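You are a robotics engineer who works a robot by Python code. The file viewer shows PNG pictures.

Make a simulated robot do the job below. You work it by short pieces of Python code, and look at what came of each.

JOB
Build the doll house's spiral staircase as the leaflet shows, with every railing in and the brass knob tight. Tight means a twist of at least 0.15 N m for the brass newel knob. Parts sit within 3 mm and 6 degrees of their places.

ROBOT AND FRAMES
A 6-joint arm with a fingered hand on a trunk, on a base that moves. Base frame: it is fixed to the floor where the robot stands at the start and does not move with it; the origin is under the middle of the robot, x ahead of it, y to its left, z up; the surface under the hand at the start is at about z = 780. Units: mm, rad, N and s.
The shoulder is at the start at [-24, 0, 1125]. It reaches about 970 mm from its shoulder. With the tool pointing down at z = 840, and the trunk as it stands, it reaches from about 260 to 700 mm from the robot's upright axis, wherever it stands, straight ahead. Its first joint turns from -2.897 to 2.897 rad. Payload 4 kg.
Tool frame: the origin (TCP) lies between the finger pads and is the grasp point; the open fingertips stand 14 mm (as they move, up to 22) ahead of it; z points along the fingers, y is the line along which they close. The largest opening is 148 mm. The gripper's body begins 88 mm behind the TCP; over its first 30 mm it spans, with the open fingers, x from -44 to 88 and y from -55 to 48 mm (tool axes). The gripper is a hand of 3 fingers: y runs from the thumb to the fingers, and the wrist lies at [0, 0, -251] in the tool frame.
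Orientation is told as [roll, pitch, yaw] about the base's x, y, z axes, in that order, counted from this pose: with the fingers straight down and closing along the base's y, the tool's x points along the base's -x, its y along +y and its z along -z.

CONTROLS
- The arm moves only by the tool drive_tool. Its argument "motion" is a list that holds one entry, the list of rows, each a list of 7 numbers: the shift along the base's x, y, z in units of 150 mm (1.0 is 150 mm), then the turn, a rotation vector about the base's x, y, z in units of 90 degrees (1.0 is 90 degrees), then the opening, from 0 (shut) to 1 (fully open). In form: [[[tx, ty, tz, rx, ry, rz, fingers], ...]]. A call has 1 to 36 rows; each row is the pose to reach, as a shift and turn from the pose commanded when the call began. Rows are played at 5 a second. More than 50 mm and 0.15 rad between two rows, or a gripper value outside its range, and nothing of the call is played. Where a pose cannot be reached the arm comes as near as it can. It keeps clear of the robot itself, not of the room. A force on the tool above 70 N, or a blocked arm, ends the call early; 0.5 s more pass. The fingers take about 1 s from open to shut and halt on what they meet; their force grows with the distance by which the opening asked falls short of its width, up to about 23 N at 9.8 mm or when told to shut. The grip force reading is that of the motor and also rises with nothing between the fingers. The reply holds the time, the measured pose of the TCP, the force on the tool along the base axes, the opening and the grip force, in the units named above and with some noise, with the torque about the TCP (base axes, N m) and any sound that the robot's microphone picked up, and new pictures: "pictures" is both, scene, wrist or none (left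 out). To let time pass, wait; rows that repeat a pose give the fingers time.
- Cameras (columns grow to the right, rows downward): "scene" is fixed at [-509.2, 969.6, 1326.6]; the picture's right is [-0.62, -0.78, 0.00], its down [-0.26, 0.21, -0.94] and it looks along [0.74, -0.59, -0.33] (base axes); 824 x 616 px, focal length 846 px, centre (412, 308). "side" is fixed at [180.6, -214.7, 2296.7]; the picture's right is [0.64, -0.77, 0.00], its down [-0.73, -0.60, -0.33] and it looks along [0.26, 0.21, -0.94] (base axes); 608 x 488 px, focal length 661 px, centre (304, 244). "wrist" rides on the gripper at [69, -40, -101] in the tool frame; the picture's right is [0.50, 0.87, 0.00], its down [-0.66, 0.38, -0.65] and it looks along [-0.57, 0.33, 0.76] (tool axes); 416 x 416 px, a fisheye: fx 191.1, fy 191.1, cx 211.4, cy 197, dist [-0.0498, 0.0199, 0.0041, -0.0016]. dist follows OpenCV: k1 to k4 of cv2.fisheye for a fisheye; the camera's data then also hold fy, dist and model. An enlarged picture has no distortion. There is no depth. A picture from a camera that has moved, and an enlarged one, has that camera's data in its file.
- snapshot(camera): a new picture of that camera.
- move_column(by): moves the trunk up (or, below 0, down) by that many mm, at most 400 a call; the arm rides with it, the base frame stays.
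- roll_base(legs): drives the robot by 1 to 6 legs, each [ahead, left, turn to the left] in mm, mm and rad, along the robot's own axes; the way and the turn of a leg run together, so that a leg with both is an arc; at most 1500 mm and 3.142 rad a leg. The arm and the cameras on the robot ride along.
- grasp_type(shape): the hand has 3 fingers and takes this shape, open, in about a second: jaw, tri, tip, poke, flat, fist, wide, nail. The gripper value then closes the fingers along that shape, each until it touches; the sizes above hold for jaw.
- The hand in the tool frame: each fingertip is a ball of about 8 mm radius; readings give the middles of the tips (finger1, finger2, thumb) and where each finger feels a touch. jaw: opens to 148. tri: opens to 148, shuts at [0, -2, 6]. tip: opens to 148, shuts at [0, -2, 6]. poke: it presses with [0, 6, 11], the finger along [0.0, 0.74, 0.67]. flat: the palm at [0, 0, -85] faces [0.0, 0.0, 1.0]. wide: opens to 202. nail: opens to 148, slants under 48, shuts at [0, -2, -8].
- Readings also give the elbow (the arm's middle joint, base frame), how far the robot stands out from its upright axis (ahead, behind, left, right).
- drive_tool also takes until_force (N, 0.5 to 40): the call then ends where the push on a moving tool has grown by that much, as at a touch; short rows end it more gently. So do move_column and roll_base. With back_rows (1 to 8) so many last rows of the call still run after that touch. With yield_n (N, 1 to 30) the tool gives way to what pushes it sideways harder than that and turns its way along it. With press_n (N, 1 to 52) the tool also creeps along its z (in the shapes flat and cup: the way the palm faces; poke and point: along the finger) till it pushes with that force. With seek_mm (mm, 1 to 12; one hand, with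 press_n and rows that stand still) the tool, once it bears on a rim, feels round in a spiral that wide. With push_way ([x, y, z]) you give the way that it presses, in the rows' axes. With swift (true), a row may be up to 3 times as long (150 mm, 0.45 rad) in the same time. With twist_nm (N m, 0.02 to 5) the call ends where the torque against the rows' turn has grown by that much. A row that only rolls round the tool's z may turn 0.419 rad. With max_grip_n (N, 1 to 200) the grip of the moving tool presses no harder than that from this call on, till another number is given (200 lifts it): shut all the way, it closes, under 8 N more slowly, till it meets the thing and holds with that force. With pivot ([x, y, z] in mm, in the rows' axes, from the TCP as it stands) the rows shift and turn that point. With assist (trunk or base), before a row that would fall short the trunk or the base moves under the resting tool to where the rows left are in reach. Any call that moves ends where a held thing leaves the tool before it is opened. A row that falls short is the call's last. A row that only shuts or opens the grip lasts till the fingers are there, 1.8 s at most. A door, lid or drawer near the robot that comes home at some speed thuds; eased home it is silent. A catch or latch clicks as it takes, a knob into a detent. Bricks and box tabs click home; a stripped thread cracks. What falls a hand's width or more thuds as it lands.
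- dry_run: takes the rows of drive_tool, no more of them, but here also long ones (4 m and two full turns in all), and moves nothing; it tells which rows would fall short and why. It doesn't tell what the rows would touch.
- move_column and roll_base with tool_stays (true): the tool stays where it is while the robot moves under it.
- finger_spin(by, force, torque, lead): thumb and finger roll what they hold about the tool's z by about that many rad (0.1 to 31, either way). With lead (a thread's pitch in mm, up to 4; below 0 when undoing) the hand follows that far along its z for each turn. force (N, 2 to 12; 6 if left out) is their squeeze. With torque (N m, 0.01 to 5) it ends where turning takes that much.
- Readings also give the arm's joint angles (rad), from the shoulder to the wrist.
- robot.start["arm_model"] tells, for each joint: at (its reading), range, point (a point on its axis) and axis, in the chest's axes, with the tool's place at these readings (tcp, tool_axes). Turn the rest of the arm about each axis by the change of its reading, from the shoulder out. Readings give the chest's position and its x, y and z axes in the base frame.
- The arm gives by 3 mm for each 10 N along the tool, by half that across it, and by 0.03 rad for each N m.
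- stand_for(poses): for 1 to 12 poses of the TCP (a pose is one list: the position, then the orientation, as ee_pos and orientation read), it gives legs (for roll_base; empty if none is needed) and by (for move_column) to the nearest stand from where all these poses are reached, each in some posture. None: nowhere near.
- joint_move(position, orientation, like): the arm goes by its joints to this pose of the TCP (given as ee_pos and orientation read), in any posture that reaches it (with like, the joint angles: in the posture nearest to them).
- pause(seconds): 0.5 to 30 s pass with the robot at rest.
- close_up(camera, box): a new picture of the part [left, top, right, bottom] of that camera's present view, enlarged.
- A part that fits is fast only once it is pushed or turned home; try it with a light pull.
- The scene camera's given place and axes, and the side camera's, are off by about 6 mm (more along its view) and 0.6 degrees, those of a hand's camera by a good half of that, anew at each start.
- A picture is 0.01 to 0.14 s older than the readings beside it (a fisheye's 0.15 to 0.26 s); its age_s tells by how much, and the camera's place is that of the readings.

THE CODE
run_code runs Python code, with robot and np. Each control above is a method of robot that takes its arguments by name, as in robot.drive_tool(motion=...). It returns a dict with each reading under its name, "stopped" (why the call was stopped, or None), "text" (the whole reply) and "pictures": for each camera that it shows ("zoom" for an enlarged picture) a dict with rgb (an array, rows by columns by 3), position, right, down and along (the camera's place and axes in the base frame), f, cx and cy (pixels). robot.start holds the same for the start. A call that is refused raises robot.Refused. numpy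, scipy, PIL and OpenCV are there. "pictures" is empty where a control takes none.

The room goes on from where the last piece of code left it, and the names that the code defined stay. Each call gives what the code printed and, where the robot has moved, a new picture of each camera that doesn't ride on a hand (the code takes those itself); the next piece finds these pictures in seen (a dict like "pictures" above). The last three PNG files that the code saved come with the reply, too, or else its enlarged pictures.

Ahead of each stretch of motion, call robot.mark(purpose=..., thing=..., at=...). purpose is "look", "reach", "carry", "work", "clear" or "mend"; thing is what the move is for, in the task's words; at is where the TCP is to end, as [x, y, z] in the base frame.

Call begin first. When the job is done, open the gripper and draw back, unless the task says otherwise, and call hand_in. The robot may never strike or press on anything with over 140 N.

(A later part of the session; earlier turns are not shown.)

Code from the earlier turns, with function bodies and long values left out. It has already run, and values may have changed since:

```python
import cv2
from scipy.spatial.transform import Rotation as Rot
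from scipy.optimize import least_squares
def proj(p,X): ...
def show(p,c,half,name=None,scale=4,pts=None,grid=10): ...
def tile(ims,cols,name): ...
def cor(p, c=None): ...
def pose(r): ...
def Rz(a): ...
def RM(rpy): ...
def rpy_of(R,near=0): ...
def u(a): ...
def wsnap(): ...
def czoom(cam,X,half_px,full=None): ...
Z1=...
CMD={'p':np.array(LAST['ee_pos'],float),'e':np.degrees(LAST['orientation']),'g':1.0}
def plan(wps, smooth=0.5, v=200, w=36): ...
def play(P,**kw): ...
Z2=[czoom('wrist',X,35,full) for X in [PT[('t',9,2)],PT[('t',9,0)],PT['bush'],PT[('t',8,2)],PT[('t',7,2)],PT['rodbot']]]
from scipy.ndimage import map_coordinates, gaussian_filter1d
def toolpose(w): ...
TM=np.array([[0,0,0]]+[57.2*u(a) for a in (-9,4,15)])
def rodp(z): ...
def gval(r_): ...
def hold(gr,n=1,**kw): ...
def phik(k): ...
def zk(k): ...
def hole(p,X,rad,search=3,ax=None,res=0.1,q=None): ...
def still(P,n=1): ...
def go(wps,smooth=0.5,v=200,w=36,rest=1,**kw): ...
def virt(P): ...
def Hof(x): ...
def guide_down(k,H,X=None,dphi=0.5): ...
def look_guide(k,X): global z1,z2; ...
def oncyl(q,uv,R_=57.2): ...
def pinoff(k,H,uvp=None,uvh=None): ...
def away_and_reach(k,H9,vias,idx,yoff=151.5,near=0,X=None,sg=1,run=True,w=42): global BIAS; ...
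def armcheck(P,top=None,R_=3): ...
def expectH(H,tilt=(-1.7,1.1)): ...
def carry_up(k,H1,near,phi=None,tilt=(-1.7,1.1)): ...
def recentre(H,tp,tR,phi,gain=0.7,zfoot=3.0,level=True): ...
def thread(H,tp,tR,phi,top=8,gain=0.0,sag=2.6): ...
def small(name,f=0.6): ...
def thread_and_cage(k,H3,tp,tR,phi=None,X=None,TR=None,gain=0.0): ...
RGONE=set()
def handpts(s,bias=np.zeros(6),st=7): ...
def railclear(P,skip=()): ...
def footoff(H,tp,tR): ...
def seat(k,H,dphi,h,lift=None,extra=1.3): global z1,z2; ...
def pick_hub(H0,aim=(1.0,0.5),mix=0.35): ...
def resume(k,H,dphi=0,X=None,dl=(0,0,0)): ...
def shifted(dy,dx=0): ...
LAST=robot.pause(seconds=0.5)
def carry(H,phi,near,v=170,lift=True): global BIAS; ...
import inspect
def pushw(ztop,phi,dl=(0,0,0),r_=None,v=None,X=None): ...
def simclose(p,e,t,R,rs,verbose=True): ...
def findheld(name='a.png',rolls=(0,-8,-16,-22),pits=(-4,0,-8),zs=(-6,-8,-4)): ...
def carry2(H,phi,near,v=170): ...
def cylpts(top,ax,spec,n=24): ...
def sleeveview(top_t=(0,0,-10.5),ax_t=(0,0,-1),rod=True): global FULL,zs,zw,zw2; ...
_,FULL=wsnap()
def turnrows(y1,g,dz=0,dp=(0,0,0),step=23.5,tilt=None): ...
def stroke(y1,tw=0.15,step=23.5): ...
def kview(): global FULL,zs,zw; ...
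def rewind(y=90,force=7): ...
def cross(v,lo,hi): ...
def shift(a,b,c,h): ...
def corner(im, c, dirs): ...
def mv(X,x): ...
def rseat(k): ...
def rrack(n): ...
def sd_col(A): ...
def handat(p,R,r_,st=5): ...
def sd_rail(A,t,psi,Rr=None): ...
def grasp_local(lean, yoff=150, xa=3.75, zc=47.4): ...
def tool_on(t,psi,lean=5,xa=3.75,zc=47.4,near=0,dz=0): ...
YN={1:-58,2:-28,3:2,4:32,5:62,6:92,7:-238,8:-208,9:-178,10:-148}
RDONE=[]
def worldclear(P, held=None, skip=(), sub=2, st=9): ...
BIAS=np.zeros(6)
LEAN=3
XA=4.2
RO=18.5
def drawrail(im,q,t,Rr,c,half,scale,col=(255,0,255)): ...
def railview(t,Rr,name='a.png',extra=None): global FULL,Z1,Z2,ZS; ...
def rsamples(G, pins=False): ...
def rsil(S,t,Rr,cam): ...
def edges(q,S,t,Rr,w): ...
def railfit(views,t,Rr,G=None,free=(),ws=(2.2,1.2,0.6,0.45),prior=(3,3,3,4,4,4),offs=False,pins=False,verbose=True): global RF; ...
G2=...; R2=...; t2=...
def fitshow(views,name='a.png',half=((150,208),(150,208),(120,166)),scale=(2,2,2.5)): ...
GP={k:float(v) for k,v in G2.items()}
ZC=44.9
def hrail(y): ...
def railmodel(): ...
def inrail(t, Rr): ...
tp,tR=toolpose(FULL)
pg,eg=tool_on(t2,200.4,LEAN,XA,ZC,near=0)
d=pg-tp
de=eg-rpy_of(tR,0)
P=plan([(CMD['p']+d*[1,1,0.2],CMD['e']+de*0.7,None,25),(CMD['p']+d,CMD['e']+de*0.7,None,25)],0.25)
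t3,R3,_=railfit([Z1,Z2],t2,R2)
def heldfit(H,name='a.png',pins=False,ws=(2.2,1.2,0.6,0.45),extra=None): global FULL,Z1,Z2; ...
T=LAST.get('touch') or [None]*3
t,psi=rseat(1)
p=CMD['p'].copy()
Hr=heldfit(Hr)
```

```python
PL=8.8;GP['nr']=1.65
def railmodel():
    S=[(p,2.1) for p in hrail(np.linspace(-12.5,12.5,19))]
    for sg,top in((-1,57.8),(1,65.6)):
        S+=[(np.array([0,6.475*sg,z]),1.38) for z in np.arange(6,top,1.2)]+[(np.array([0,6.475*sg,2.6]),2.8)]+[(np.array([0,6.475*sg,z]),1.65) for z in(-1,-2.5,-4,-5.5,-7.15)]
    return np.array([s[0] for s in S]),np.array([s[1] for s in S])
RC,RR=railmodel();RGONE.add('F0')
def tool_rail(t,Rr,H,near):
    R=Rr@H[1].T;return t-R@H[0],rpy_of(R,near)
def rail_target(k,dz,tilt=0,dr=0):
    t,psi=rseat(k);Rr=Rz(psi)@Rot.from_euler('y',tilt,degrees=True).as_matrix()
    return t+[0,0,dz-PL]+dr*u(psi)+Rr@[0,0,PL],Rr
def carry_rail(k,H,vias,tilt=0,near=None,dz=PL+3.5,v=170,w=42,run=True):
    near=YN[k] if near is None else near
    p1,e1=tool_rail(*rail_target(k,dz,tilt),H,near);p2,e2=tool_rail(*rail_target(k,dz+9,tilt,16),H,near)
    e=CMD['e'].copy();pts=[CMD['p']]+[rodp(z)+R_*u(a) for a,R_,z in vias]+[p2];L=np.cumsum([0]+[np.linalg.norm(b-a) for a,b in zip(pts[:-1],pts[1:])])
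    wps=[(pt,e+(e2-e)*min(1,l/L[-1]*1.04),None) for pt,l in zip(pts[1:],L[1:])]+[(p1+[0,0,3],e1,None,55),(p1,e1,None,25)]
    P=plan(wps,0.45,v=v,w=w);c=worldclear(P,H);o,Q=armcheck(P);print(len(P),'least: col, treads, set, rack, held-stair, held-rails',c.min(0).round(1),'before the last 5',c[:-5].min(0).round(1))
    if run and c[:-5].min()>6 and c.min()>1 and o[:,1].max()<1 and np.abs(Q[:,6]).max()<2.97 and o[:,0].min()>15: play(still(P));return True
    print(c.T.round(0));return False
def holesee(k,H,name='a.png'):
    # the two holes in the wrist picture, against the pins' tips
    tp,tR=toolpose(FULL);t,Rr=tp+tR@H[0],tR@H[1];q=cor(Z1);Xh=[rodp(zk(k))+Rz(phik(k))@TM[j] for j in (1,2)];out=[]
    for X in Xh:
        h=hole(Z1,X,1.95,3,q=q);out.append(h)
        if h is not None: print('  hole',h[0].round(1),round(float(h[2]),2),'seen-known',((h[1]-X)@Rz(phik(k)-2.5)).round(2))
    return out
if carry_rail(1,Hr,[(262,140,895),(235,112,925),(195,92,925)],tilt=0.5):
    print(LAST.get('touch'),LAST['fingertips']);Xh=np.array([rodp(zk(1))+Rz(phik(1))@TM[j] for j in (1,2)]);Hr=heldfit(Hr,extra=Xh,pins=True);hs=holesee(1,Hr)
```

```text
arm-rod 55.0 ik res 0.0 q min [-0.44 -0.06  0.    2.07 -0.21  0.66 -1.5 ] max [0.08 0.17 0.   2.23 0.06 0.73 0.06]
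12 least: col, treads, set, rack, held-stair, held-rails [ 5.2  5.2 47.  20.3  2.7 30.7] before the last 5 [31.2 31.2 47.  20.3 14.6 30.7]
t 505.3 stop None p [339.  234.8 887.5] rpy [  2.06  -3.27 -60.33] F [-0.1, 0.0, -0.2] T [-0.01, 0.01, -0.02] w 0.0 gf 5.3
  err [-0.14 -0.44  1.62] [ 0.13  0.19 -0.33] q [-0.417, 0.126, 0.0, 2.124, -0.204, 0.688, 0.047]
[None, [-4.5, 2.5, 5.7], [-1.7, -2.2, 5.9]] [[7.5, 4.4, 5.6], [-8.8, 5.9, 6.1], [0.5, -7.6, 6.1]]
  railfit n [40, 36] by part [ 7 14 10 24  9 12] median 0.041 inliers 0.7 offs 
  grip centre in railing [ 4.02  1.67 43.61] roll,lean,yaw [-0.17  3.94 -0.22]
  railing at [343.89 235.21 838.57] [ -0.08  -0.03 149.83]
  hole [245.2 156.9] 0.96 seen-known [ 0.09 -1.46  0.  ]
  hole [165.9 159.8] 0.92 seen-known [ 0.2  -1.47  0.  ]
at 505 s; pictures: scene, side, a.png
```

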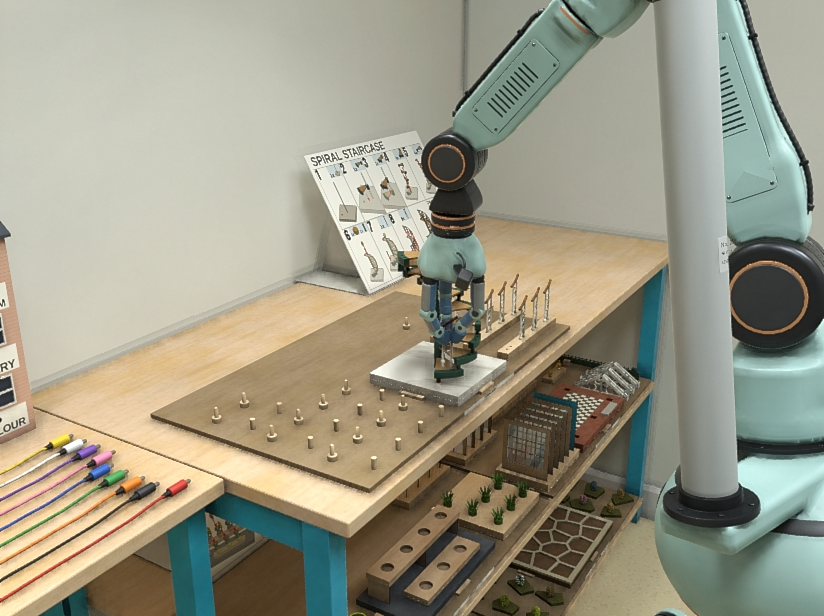

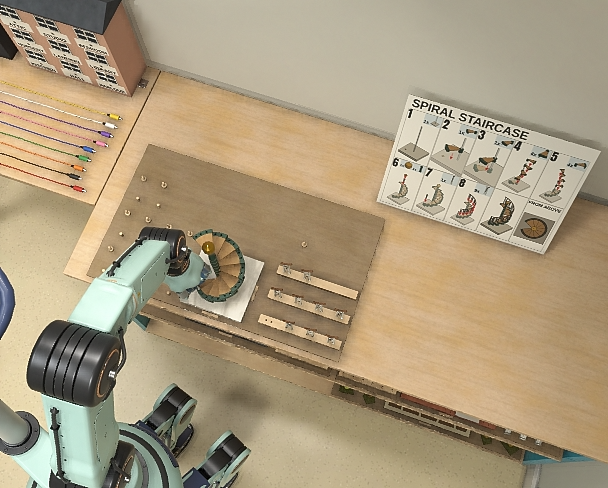

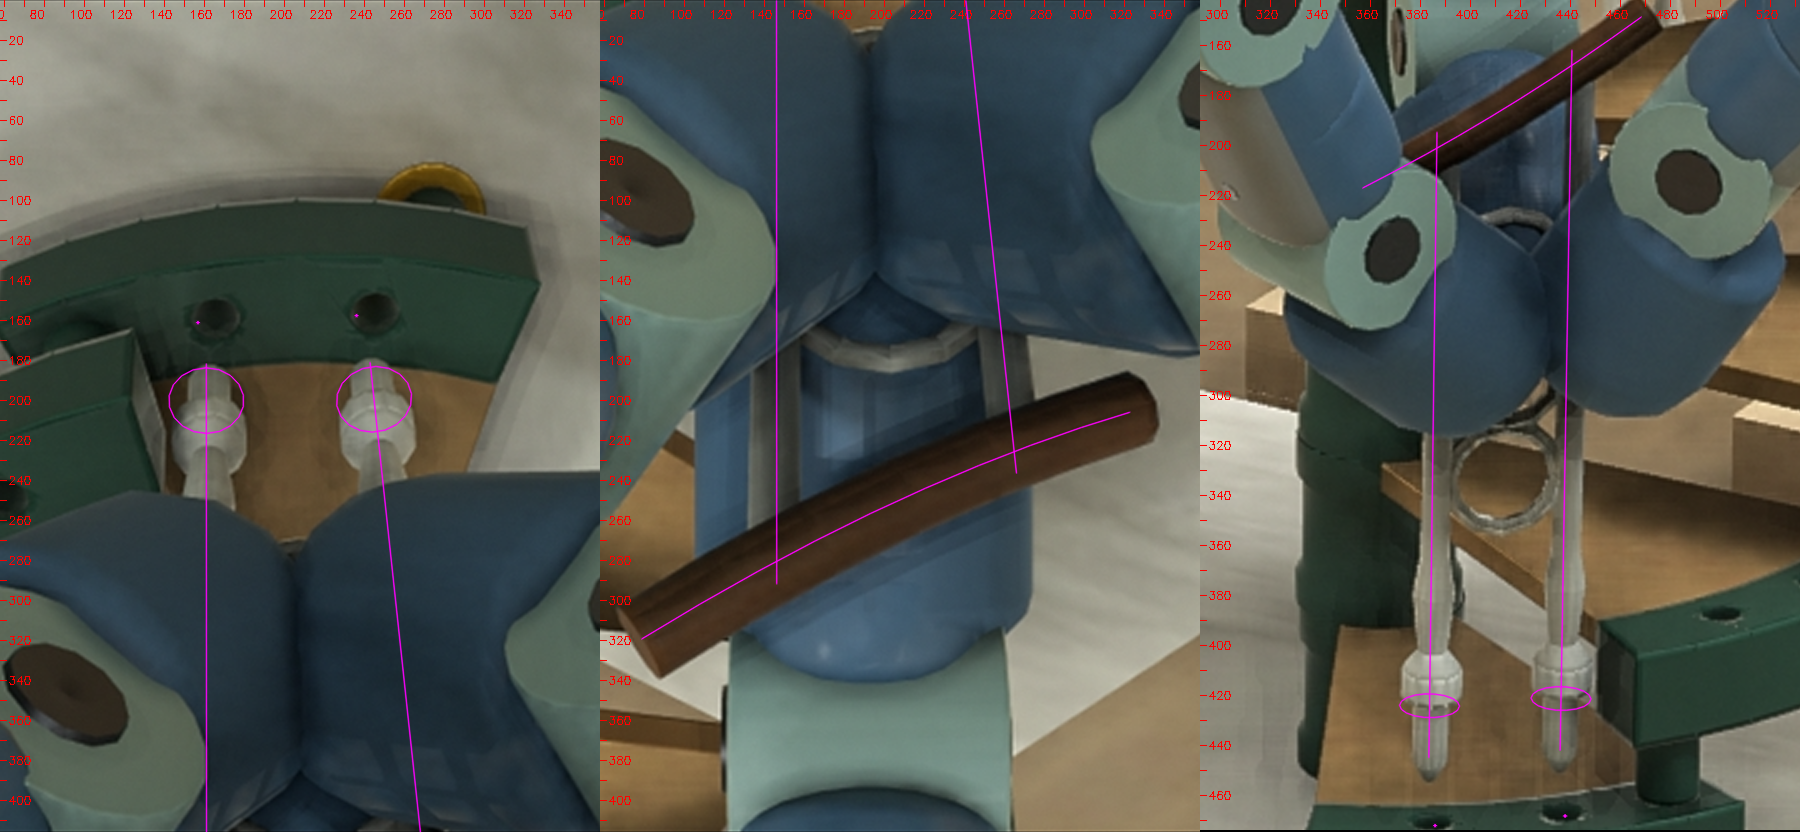

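```python
def coarse(views,t,Rr,pins=True,rg=6):
    S=[s for s in rsamples(GP,pins) if s[4] in (1,2,5)];q=cor(views[0]);lab=cv2.GaussianBlur(cv2.cvtColor(q['rgb'].astype(np.float32)/255,cv2.COLOR_RGB2Lab),(0,0),1.0)
    like=0.6*lab[...,0]-1.2*np.hypot(lab[...,1]+1,lab[...,2]-7);X,N=rsil(S,t,Rr,q['position']);a=proj(q,X-0.35*N)-.5;b=proj(q,X+0.35*N)-.5
    c=t+Rr@[0,0,43];best=[];f0=proj(q,t)
    for ro in np.arange(-rg,rg+.01,0.25):
        for pi in np.arange(-rg,rg+.01,0.25):
            R_=Rr@Rot.from_euler('xy',[ro,pi],degrees=True).as_matrix();t_=c-R_@[0,0,43];d=proj(q,t_)-f0
            sc=np.clip(map_coordinates(like,(a+d).T[::-1],order=1)-map_coordinates(like,(b+d).T[::-1],order=1),-10,18).mean();best.append((sc,ro,pi))
    sc,ro,pi=max(best);R_=Rr@Rot.from_euler('xy',[ro,pi],degrees=True).as_matrix();return c-R_@[0,0,43],R_
def heldfit(H,name='a.png',pins=True,ws=(1.2,0.7,0.45),extra=None,rg=6):
    global Z1,Z2,FULL
    _,FULL=wsnap();tp,tR=toolpose(FULL);t,Rr=tp+tR@H[0],tR@H[1]
    Z1=czoom('wrist',t+Rr@[0,0,2],35,FULL);Z2=czoom('wrist',t+Rr@[0,0,55],35,FULL)
    t,Rr=coarse([Z1],t,Rr,pins,rg);t,Rr,_=railfit([Z1,Z2],t,Rr,pins=pins,ws=ws);H=inrail(t,Rr);print('  railing at',t,Rot.from_matrix(Rr).as_euler('xyz',degrees=True))
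    if name:
        global ZS
        ZS=czoom('scene',t+Rr@[0,0,18],69)
        ims=[drawrail(show(z,(208,208),(130,h),None,2,None if extra is None else proj(cor(z),extra),10),cor(z),t,Rr,(208,208),(130,h),2) for z,h in ((Z1,150),(Z2,150))]
        ims.append(show(ZS,(412,308),(104,120),None,2.5,None,10));tile(ims,3,name)
    return H
def drawrail(im,q,t,Rr,c,half,scale,col=(255,0,255)):
    hx,hy=(half,half) if np.isscalar(half) else half
    o=np.array([int(c[0]-hx),int(c[1]-hy)])
    def line(Pts):
        uv=(proj(q,t+np.array(Pts,float)@Rr.T)-o)*scale-.5;cv2.polylines(im,[(uv*16).astype(np.int32)],False,col,1,cv2.LINE_AA,4)
    line(hrail(np.linspace(-13.4,13.4,10)))
    for sg,top in((-1,57.8),(1,65.6)):
        line([[0,6.475*sg,-PL],[0,6.475*sg,top]]);line([2.78*u(a)+[0,6.475*sg,0] for a in range(0,361,20)])
    return im
Hr=heldfit(Hr,extra=Xh);hs=holesee(1,Hr)
```

```text
railfit n [40, 35] by part [ 7 18 15 24  7  4] median 0.041 inliers 0.92 offs 
  grip centre in railing [ 3.87  1.56 42.92] roll,lean,yaw [ 0.1   1.76 -1.87]
  railing at [345.22 234.65 839.44] [ -0.28   2.17 151.49]
  hole [245.9 172.2] 0.96 seen-known [ 0.09 -1.45  0.  ]
  hole [167.2 175.2] 0.92 seen-known [ 0.17 -1.45  0.  ]
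at 505 s; pictures: a.png
```

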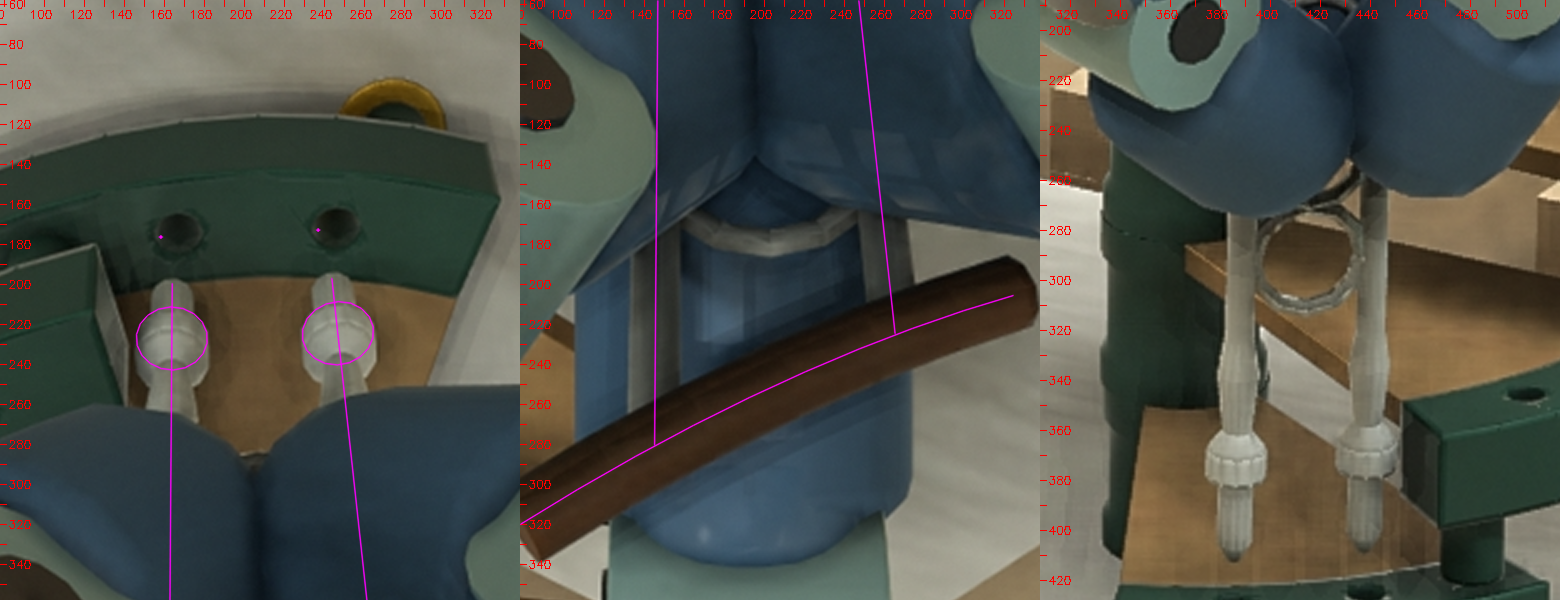

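```python
def pinerr(k,H,uv=None):
    tp,tR=toolpose(FULL);pe,_=pose(LAST);t,Rr=tp+tR@H[0],tR@H[1];q=cor(Z1);ts,psi=rseat(k);loc=np.array([[0,-6.475,0],[0,6.475,0]])
    if uv is None:
        hs=[hole(Z1,ts+Rz(psi)@l,1.95,3,q=q) for l in loc];uv=[None if h is None or h[2]<0.7 else h[0] for h in hs]
        print('  holes',[None if h is None else (h[0].round(1).tolist(),round(float(h[2]),2)) for h in hs])
    dz0=(tp[2]-pe[2])/2
    f=lambda x:np.r_[np.concatenate([(proj(q,ts+x[:3]+Rz(psi+x[3])@l)-np.array(w))/0.3 for l,w in zip(loc,uv) if w is not None]),x[:2]/1.5,(x[2]-dz0)/0.8,x[3]/0.8]
    x=least_squares(f,np.zeros(4)).x;hm=ts+x[:3];ps=psi+x[3];tip=t+Rr@[0,0,-PL]
    d=(tip-hm)@Rz(ps);E_=Rot.from_matrix(Rz(ps).T@Rr).as_euler('xyz',degrees=True)
    print('  stair seen off by',x,'\n  TIP-HOLE (out, along, up)',d,'railing roll,tilt,yaw',E_)
    return dict(d=d,E=E_,hm=hm,ps=ps,tip=tip,t=t,Rr=Rr,tp=tp,tR=tR)
pe_=pinerr(1,Hr)
z=czoom('scene',pe_['hm']+[0,0,8],69);q=cor(z);L=np.array([[0,-6.475,0],[0,6.475,0]])
A=pe_['hm']+L@Rz(pe_['ps']).T;B=pe_['tip']+L@pe_['Rr'].T
print('scene px tip-hole predicted',(proj(q,B)-proj(q,A)).round(1).tolist())
tile([show(z,(412,320),60,None,6,None,10)],1,'a.png')
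```

```text
holes [([245.9, 172.2], 0.96), ([167.2, 175.2], 0.92)]
  stair seen off by [ 0.65  1.3  -0.18 -0.34] 
  TIP-HOLE (out, along, up) [-1.63  0.59  4.96] railing roll,tilt,yaw [-0.28  2.17 -0.24]
scene px tip-hole predicted [[1.2, -21.7], [1.2, -21.4]]
at 505 s; pictures: a.png
```

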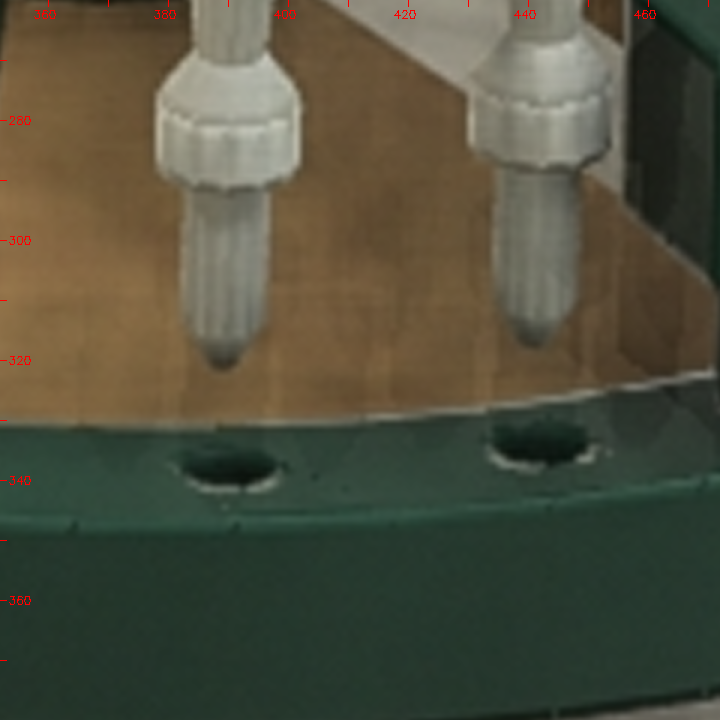

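```python
psi=rseat(1)[1]
go([(CMD['p']+Rz(psi)@[2.2,-0.3,-1.8],None,None,8)],0.2)
def pinlook(k,H,name='a.png'):
    H=heldfit(H,None);pe_=pinerr(k,H);global ZS
    ZS=czoom('scene',pe_['hm']+[0,0,6],69);q=cor(ZS);L=np.array([[0,-6.475,0],[0,6.475,0]]);A=pe_['hm']+L@Rz(pe_['ps']).T;B=pe_['tip']+L@pe_['Rr'].T
    print('  scene px tip-hole predicted',(proj(q,B)-proj(q,A)).round(1).tolist(),'touch',[x is not None for x in (LAST.get('touch') or [None]*3)])
    tile([drawrail(show(Z1,(208,190),(100,90),None,3,proj(cor(Z1),A),10),cor(Z1),pe_['t'],pe_['Rr'],(208,190),(100,90),3),show(ZS,(412,308),(60,54),None,5,None,10)],2,name)
    return H,pe_
Hr,pe_=pinlook(1,Hr)
```

```text
t 506.2 stop None p [338.4 236.2 885.8] rpy [  2.06  -3.27 -60.33] F [-0.5, 0.3, 0.8] T [0.0, -0.02, 0.02] w 0.0 gf 5.3
  err [ 1.07 -0.34  1.72] [ 0.13  0.19 -0.33] q [-0.422, 0.127, 0.0, 2.128, -0.208, 0.682, 0.054]
  railfit n [41, 31] by part [ 5 20 14 24  4  5] median 0.058 inliers 0.9 offs 
  grip centre in railing [ 3.63  1.53 42.59] roll,lean,yaw [ 0.17  1.61 -2.17]
  railing at [344.11 234.96 837.76] [ -0.29   2.25 151.95]
  holes [([239.5, 176.5], 0.69), ([160.4, 179.7], 0.57)]
Traceback (most recent call last):
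  File "code251", line 9, in <module>
    Hr,pe_=pinlook(1,Hr)
           ~~~~~~~^^^^^^
  File "code251", line 4, in pinlook
    H=heldfit(H,None);pe_=pinerr(k,H);global ZS
                          ~~~~~~^^^^^
  File "code250", line 8, in pinerr
    x=least_squares(f,np.zeros(4)).x;hm=ts+x[:3];ps=psi+x[3];tip=t+Rr@[0,0,-PL]
      ~~~~~~~~~~~~~^^^^^^^^^^^^^^^
  File "code250", line 7, in <lambda>
    f=lambda x:np.r_[np.concatenate([(proj(q,ts+x[:3]+Rz(psi+x[3])@l)-np.array(w))/0.3 for l,w in zip(loc,uv) if w is not None]),x[:2]/1.5,(x[2]-dz0)/0.8,x[3]/0.8]
                     ~~~~~~~~~~~~~~^^^^^^^^^^^^^^^^^^^^^^^^^^^^^^^^^^^^^^^^^^^^^^^^^^^^^^^^^^^^^^^^^^^^^^^^^^^^^^^^^^^^^^^^^^^^^
ValueError: need at least one array to concatenate
at 506 s; pictures: scene, side, 1486_zoom.png, 1487_zoom.png
```

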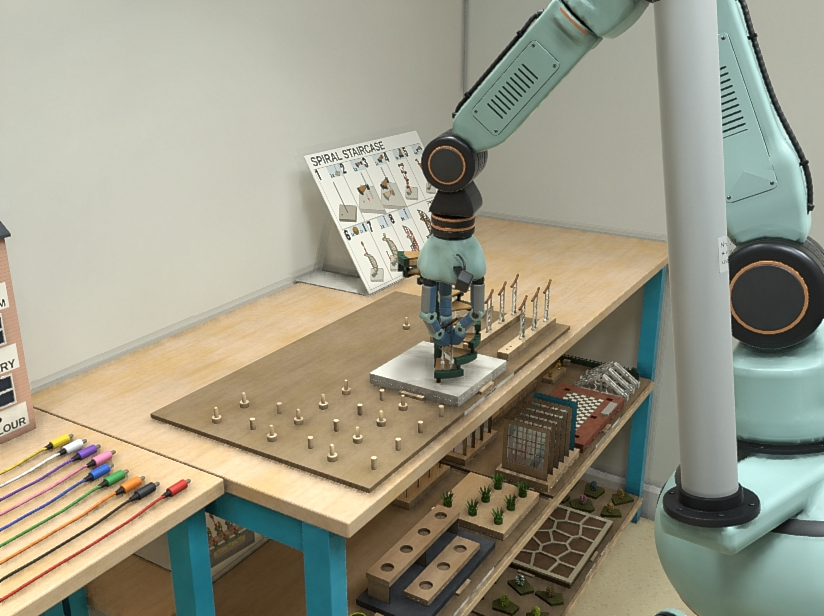

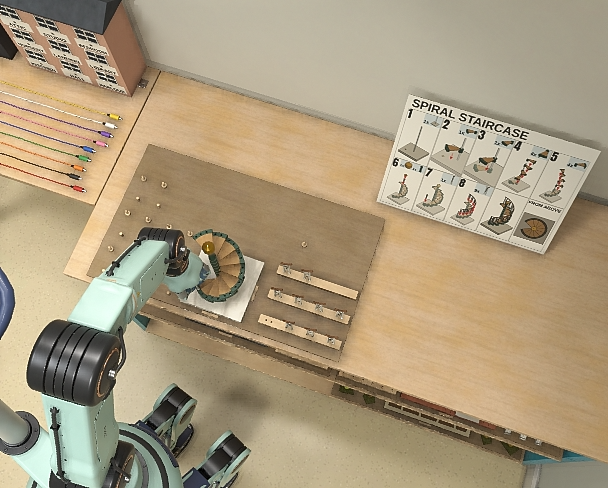

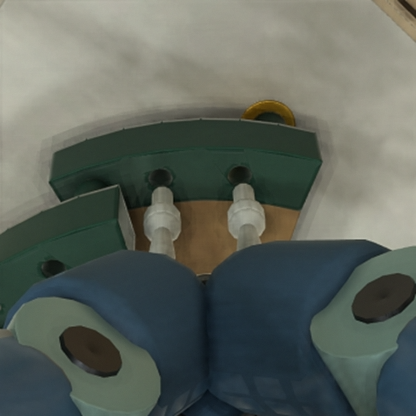

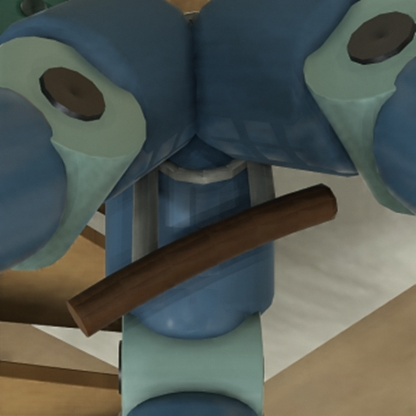

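```python
src=inspect.getsource(pinerr).replace("h[2]<0.7","h[2]<0.5");exec(src)
Hr,pe_=pinlook(1,Hr)
```

```text
railfit n [42, 33] by part [ 7 20 15 24  4  5] median 0.055 inliers 0.88 offs 
  grip centre in railing [ 3.56  1.52 42.52] roll,lean,yaw [ 0.17  1.57 -2.18]
  railing at [344.08 234.97 837.83] [ -0.29   2.29 151.96]
  holes [([239.3, 176.5], 0.68), ([160.5, 179.5], 0.59)]
  stair seen off by [ 0.93 -0.2  -0.64 -0.14] 
  TIP-HOLE (out, along, up) [ 0.47 -0.34  3.81] railing roll,tilt,yaw [-0.29  2.29  0.03]
  scene px tip-hole predicted [[-0.8, -13.6], [-0.8, -13.3]] touch [False, True, True]
at 506 s; pictures: a.png
```

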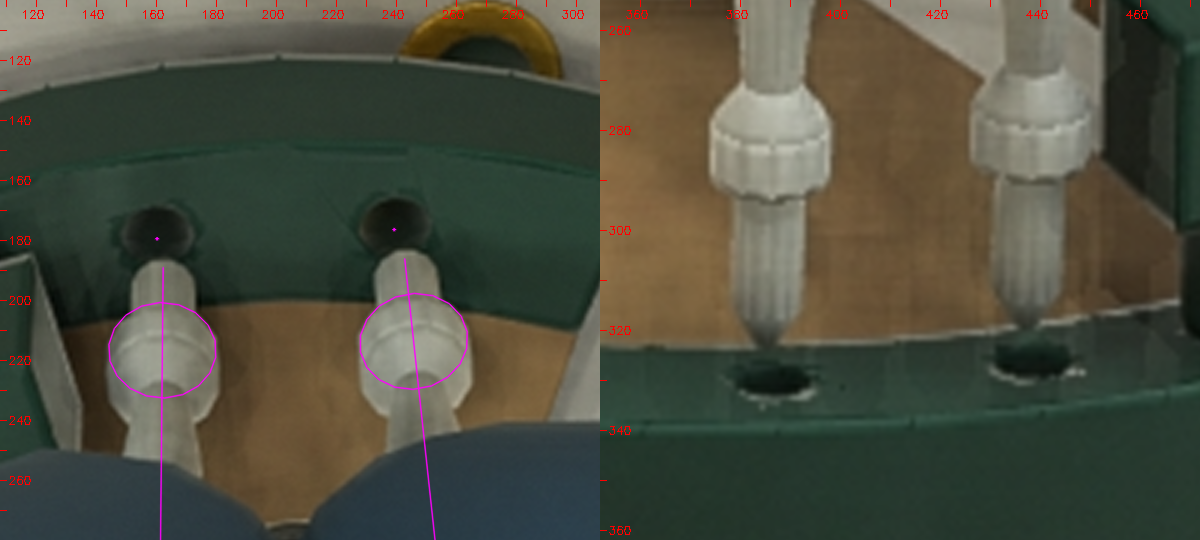

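```python
p=CMD['p'].copy();L=lambda v:p+Rz(psi)@np.array(v,float)
r=go([(L([0.6,0.2,-1.5]),None,None,6),(L([0.4,0.2,-5]),None,None,8),(L([-1.0,0.2,-10]),None,None,9),(L([-1.2,0.2,-12.5]),None,None,5)],0.2,until_force=3)
def seatlook(k,H,name='a.png'):
    H=heldfit(H,None,pins=False);tp,tR=toolpose(FULL);t,Rr=tp+tR@H[0],tR@H[1];ts,psi=rseat(k)
    print('  from seat',(t-ts)@Rz(psi),Rot.from_matrix(Rz(psi).T@Rr).as_euler('xyz',degrees=True),'touch',[x is not None for x in (LAST.get('touch') or [None]*3)])
    global ZS;ZS=czoom('scene',ts+[0,0,6],69)
    tile([drawrail(show(Z1,(208,200),(100,90),None,3,None,10),cor(Z1),t,Rr,(208,200),(100,90),3),show(ZS,(412,308),(60,54),None,5,None,10)],2,name);return H
Hr=seatlook(1,Hr)
```

```text
t 509.2 stop stopped in row 11: the force on the tool changed by as much as was asked; the commanded pose now lies on the row's line, as far along as the tool got p [339.2 235.  874.3] rpy [  2.06  -3.27 -60.33] F [0.4, 0.7, 0.9] T [0.0, -0.01, 0.01] w 0.0 gf 5.1
t: 509.2
ee_pos: [339.2, 235.0, 874.3]
orientation: [0.036, -0.057, -1.053]
force: [0.4, 0.7, 0.9]
torque: [0.0, -0.01, 0.01]
grip_width: 0.0
gripper_force: 5.1
shape: tip
fingertips: [[5.7, 1.9, 5.0], [-9.0, 4.7, 6.0], [0.1, -5.4, 5.7]]
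touch: [-, [-5.3, 2.1, 6.2], [-3.4, -2.4, 5.7]]
joint angles: [-0.415, 0.15, 0.0, 2.135, -0.215, 0.653, 0.056]
elbow: [103.4, 128.5, 1366.0]
joints allow a turn a
  railfit n [46, 35] by part [ 7 20 24 25  5  0] median 0.038 inliers 0.99 offs 
  grip centre in railing [ 3.99  1.27 42.27] roll,lean,yaw [ 0.18  3.8  -3.67]
  railing at [343.01 235.65 827.05] [ -0.4    0.16 153.39]
  from seat [ 1.17 -0.66  1.18] [-0.4   0.16  1.32] touch [False, True, True]
at 509 s; pictures: scene, side, a.png
```

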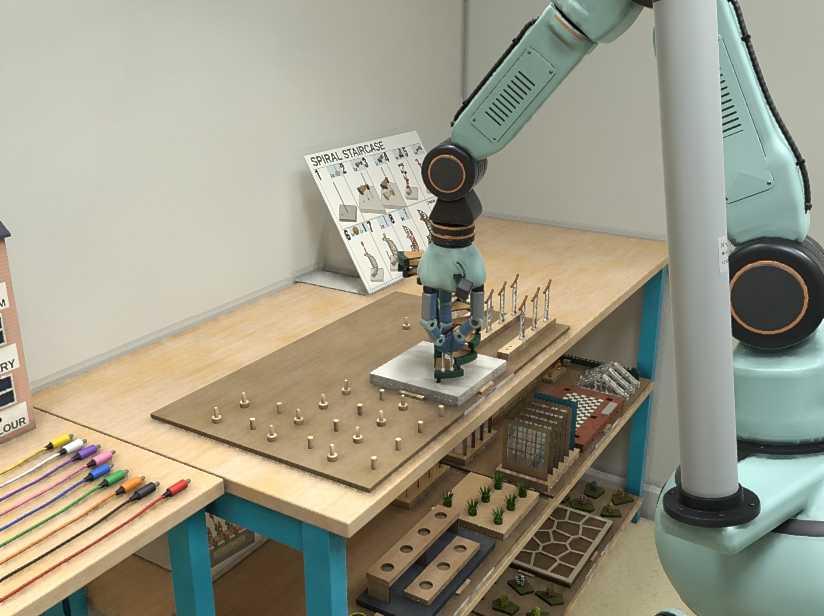

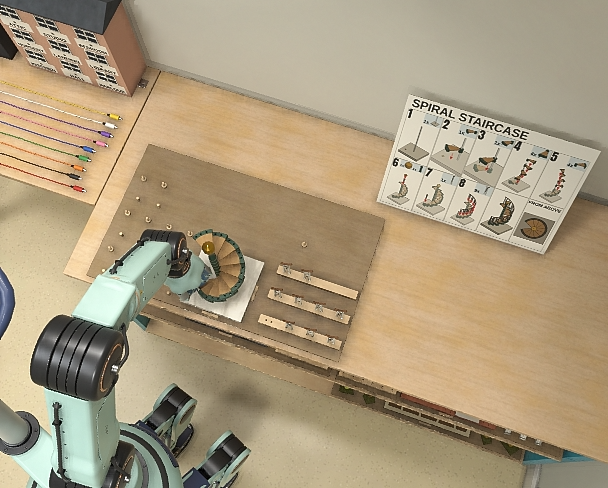

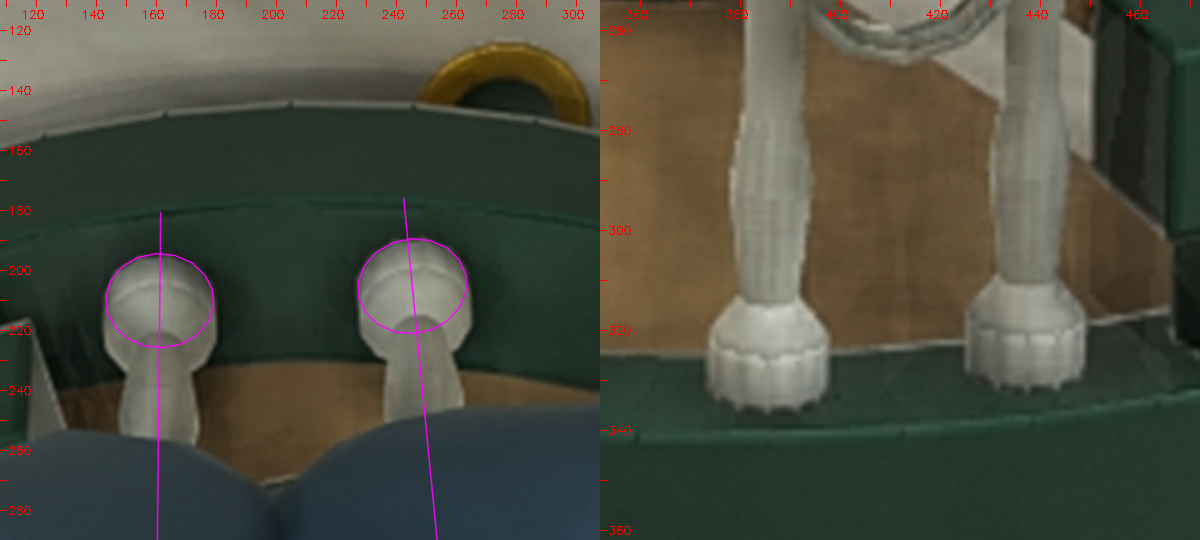

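```python
robot.mark(purpose='work',thing='first railing: check the fit with a light pull',at=CMD['p'].tolist())
p=CMD['p'].copy();r=go([(p+[0,0,2.5],None,None,5)],0.1,until_force=1.5,rest=2);print(r['text'][:330])
Hr=seatlook(1,Hr)
```

```text
t 510.4 stop None p [339.4 234.  877.7] rpy [  2.06  -3.27 -60.33] F [-0.1, -1.0, 0.0] T [-0.03, -0.01, -0.03] w 0.0 gf 4.7
  err [ 0.2 -1.   0.9] [0. 0. 0.] q [-0.415, 0.145, 0.0, 2.135, -0.213, 0.658, 0.056]
t: 510.4
ee_pos: [339.4, 234.0, 877.7]
orientation: [0.036, -0.057, -1.053]
force: [-0.1, -1.0, 0.0]
mean force: [0.38, 0.11, 0.14]
torque: [-0.03, -0.01, -0.03]
grip_width: 0.0
gripper_force: 4.7
shape: tip
fingertips: [[5.7, 1.9, 5.0], [-9.1, 5.5, 5.9], [0.1, -5.4, 5.7]]
touch: [-, [-3.7, 2.3, 6.3], [-1.8, -1.7, 6.1]]
joint an
  railfit n [46, 27] by part [ 4 20 24 23  2  0] median 0.043 inliers 0.96 offs 
  grip centre in railing [ 4.07  1.59 42.82] roll,lean,yaw [-0.12  3.7  -4.51]
  railing at [344.29 235.24 828.01] [ -0.1    0.24 154.22]
  from seat [-0.16 -0.9   2.15] [-0.1   0.24  2.15] touch [False, True, True]
at 510 s; pictures: scene, side, a.png
```

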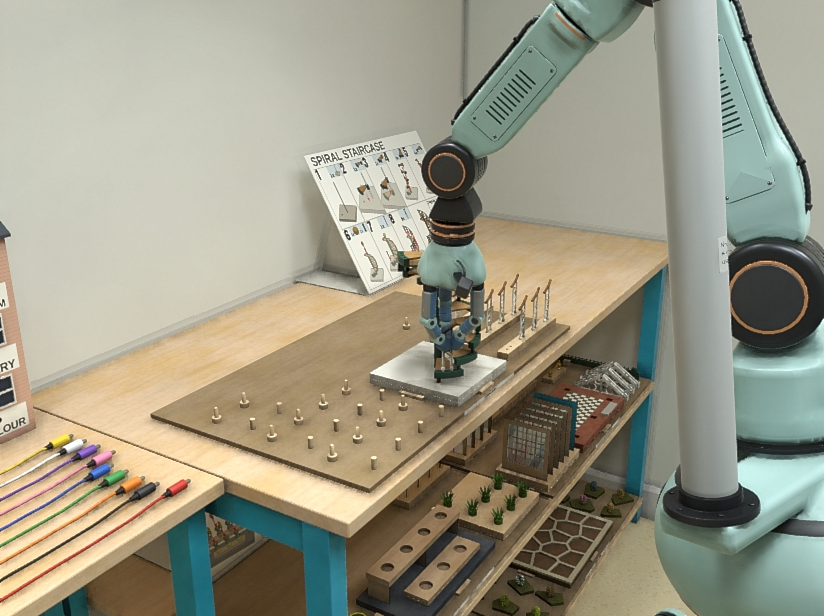

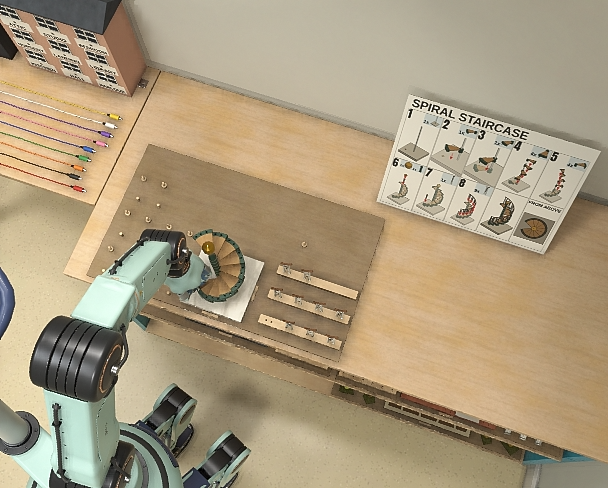

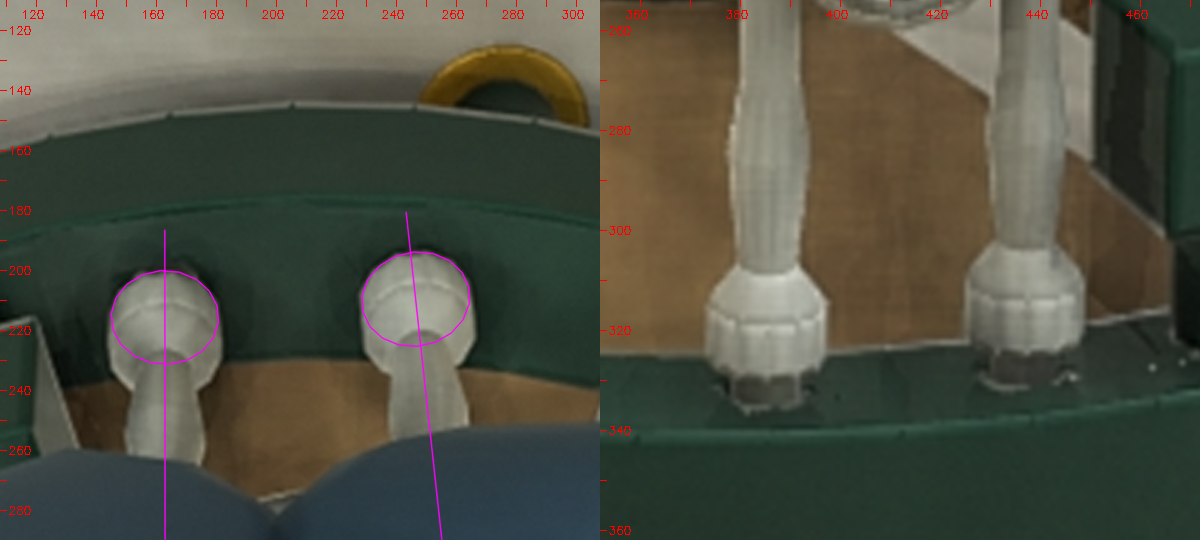

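```python
p=CMD['p'].copy();go([(p+[0,0,-4],None,None,6)],0.1,until_force=2.5,rest=0)
def release_plan(k,H,lean=None,xa=5.3,ro=17.5):
    # from the railing as seen in the hand: open, lean out, rise
    lean=(9 if k<5 else 14) if lean is None else lean
    ts,psi=rseat(k);Rt=RM(CMD['e']);Rr=Rt@H[1];t=CMD['p']+Rt@H[0];c=Rr.T@(CMD['p']+Rt@[0,0,4.7]-t)
    def wp(le,x,y,z,r_,v):
        p,R=grasp_local(le,150,x,z);return (t+Rz(psi)@(p+[0,y,0]),rpy_of(Rz(psi)@R,CMD['e'][2]),gval(r_),v)
    P0=np.array([np.r_[CMD['p'],CMD['e'],gval(13.5)]]);cc=virt(P0)
    P=plan([wp(lean,xa,0.3,c[2]+2,ro,14),wp(lean,xa,0,c[2]+22,ro,55),wp(lean,xa+1,0,c[2]+42,ro,80)],0.2,w=20);CMD.update(cc)
    return np.r_[P0,P],t-ts
def next_reach(k,H,n,vias,run=True,lean=None,near=0,v=190):
    global BIAS
    P1,off=release_plan(k,H,lean);BIAS=np.r_[-off,0,0,0]
    if k not in RDONE: RDONE.append(k)
    c1=worldclear(P1);c=virt(P1);BIAS=np.zeros(6)
    pg,eg=tool_on(*rrack(n),LEAN,XA,ZC,near=near);e=CMD['e'].copy();p=CMD['p'].copy();psi=rseat(k)[1]
    pts=[p,p+22*u(psi)+[0,0,8]]+[rodp(z)+R_*u(a) for a,R_,z in vias]+[pg+[0,0,68]];L=np.cumsum([0]+[np.linalg.norm(b-a) for a,b in zip(pts[:-1],pts[1:])])
    wps=[(pt,e+(eg-e)*np.clip((l-L[1])/(L[-1]-L[1]),0,1),gval(RO)) for pt,l in zip(pts[1:],L[1:])]+[(pg+[0,0,42],eg,gval(RO),80)]
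    P2=plan(wps,0.45,v=v,w=42);c2=worldclear(P2);CMD.update(c);o,Q=armcheck(np.r_[P1,P2])
    print('release',c1.T[:3].round(1).tolist(),'\nway',len(P2),c2.min(0).round(1),c2[3:].min(0).round(1))
    if not run or c2[3:].min()<7 or c1[2:].min()<0.5 or np.abs(Q[:,6]).max()>2.97 or o[:,0].min()<15: print(c2.T.round(0));return None
    robot.mark(purpose='clear',thing=RN[k]+' railing',at=P1[-1,:3].tolist());play(P1)
    robot.mark(purpose='reach',thing=RN[k+1]+' railing',at=pg.tolist());play(still(P2))
    return rackfit(n,k)
def rackfit(n,k=None):
    global FULL,Z1,Z2
    t,psi=rrack(n);Rr=Rz(psi);_,FULL=wsnap();Z1=czoom('wrist',t+[0,0,6],35,FULL);Z2=czoom('wrist',t+[0,0,55],35,FULL)
    # slide the whole model over the picture first
    S=[s for s in rsamples(GP) if s[4] in (0,1,2,4)];q=cor(Z1);lab=cv2.GaussianBlur(cv2.cvtColor(q['rgb'].astype(np.float32)/255,cv2.COLOR_RGB2Lab),(0,0),1.0)
    like=0.6*lab[...,0]-1.2*np.hypot(lab[...,1]+1,lab[...,2]-7);X,N=rsil(S,t,Rr,q['position']);best=[]
    for dx in np.arange(-4,4.01,0.3):
        for dy in np.arange(-4,4.01,0.3):
            d=Rr@[dx,dy,0];best.append((np.clip(map_coordinates(like,(proj(q,X+d-0.35*N)-.5).T[::-1],order=1)-map_coordinates(like,(proj(q,X+d+0.35*N)-.5).T[::-1],order=1),-10,18).mean(),dx,dy))
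    _,dx,dy=max(best);t,Rr,_=railfit([Z1,Z2],t+Rr@[dx,dy,0],Rr,ws=(1.2,0.7,0.45));H=inrail(t,Rr);print('  railing at',t,t-rrack(n)[0],Rot.from_matrix(Rr).as_euler('xyz',degrees=True))
    ims=[drawrail(show(Z2,(208,180),(130,175),None,1.6,None,10),cor(Z2),t,Rr,(208,180),(130,175),1.6)]
    if k: ims.append(cv2.resize(czoom('scene',rseat(k)[0]+[0,0,30],69)['rgb'],(749,560)))
    tile(ims,len(ims),'a.png');return H
RN={1:'first',2:'second',3:'third',4:'fourth',5:'fifth',6:'sixth',7:'seventh',8:'eighth',9:'ninth',10:'tenth'}
H0=next_reach(1,Hr,'F1',[(185,105,945),(230,125,950),(262,160,935)],run=False)
```

```text
t 512.0 stop stopped in row 4: the force on the tool changed by as much as was asked; the commanded pose now lies on the row's line, as far along as the tool got p [340.2 234.6 875.1] rpy [  2.06  -3.27 -60.33] F [0.5, 0.2, 1.0] T [-0.01, 0.03, -0.03] w 0.0 gf 4.8
t: 512.0
ee_pos: [340.2, 234.6, 875.1]
orientation: [0.036, -0.057, -1.053]
force: [0.5, 0.2, 1.0]
torque: [-0.01, 0.03, -0.03]
grip_width: 0.0
gripper_force: 4.8
shape: tip
fingertips: [[5.7, 1.9, 5.0], [-9.1, 5.5, 5.9], [0.1, -5.4, 5.7]]
touch: [-, [-4.2, 2.2, 5.9], [-1.9, -1.7, 5.9]]
joint angles: [-0.415, 0.15, 0.0, 2.136, -0.215, 0.651, 0.058]
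elbow: [106.3, 130.5, 1369.4]
joints allow a turn
  arm-rod 46.0 ik res 0.0 q min [-0.49 -0.16  0.    1.95 -0.36  0.62 -1.66] max [0.19 0.19 0.   2.28 0.09 0.8  0.19]
release [[1.9, 2.1, 2.7, 3.3, 3.4, 3.8, 4.2], [1.9, 2.1, 2.7, 3.3, 3.4, 3.8, 4.2], [-0.2, 2.5, 3.9, 3.1, 2.7, 5.7, 10.2]] 
way 13 [ 6.3  6.3 15.3 13.8] [38.7 38.7 45.3 13.8]
[[ 6. 15. 26. 39. 51. 59. 69. 81. 99. 99. 99. 99. 99.]
 [ 6. 15. 26. 39. 51. 56. 58. 68. 68. 90. 99. 99. 98.]
 [15. 16. 26. 45. 47. 47. 47. 47. 47. 47. 47. 47. 47.]
 [47. 47. 47. 47. 47. 47. 47. 47. 47. 37. 24. 16. 14.]]
at 512 s; pictures: scene, side
```

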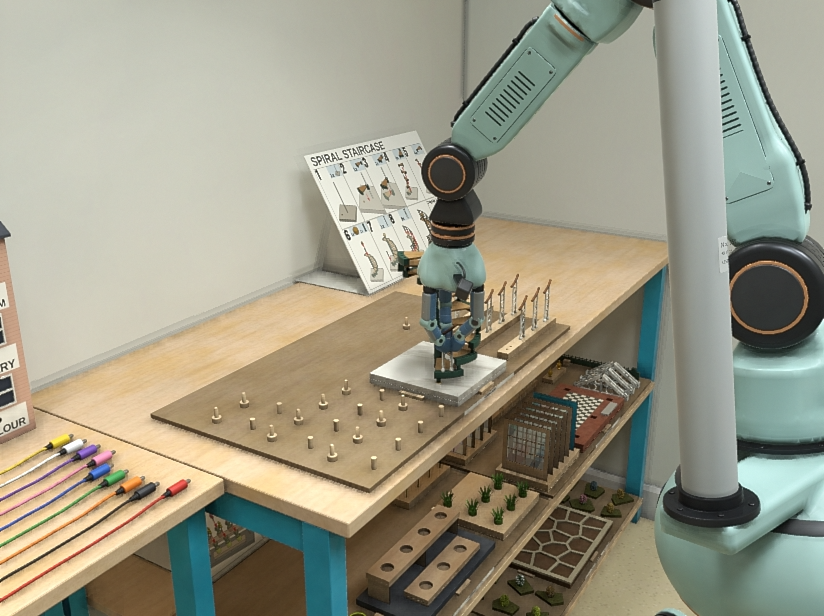

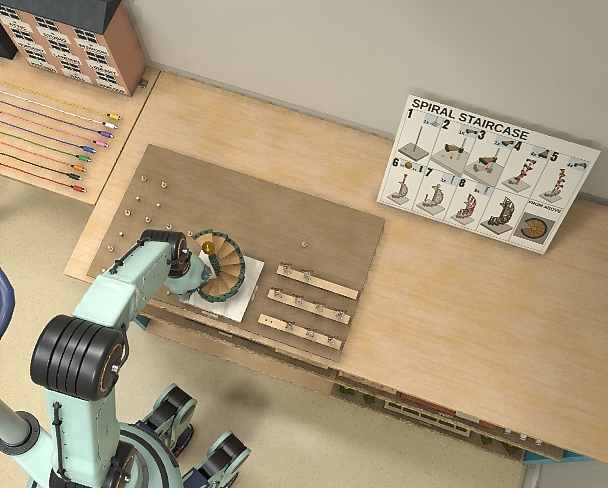

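```python
import inspect
H0=next_reach(1,Hr,'F1',[(185,105,945),(230,125,950),(262,160,935)],run=True)
```

```text
  arm-rod 46.0 ik res 0.0 q min [-0.49 -0.16  0.    1.95 -0.36  0.62 -1.66] max [0.19 0.19 0.   2.28 0.09 0.8  0.19]
release [[1.9, 2.1, 2.7, 3.3, 3.4, 3.8, 4.2], [1.9, 2.1, 2.7, 3.3, 3.4, 3.8, 4.2], [-0.2, 2.5, 3.9, 3.1, 2.7, 5.7, 10.2]] 
way 13 [ 6.3  6.3 15.3 13.8] [38.7 38.7 45.3 13.8]
t 514.3 stop None p [337.1 237.4 916.8] rpy [  4.53  -7.73 -58.38] F [0.4, -0.8, 0.3] T [0.0, -0.01, 0.03] w 19.4 gf 0.1
  err [-1.63  0.03 -0.26] [-0.    0.05 -0.15] q [-0.478, 0.049, 0.0, 2.143, -0.328, 0.714, 0.152]
t 517.3 stop None p [402.1  16.6 893.3] rpy [ 1.6  -2.75 -9.63] F [0.1, 0.2, 0.7] T [-0.01, 0.01, -0.03] w 21.3 gf 0.1
  err [-2.16  1.85 -1.29] [ 0.1  -0.15 -0.29] q [0.19, 0.192, 0.0, 1.974, 0.094, 0.744, -1.658]
  railfit n [201, 209] by part [155  40  46  61 108   0] median 0.035 inliers 0.95 offs 
  grip centre in railing [ 4.42 -1.37 84.77] roll,lean,yaw [-0.06  3.06  0.49]
  railing at [408.    17.11 802.46] [-0.42  0.79 -0.54] [   0.04    0.09 -159.95]
at 517 s; pictures: scene, side, a.png
```

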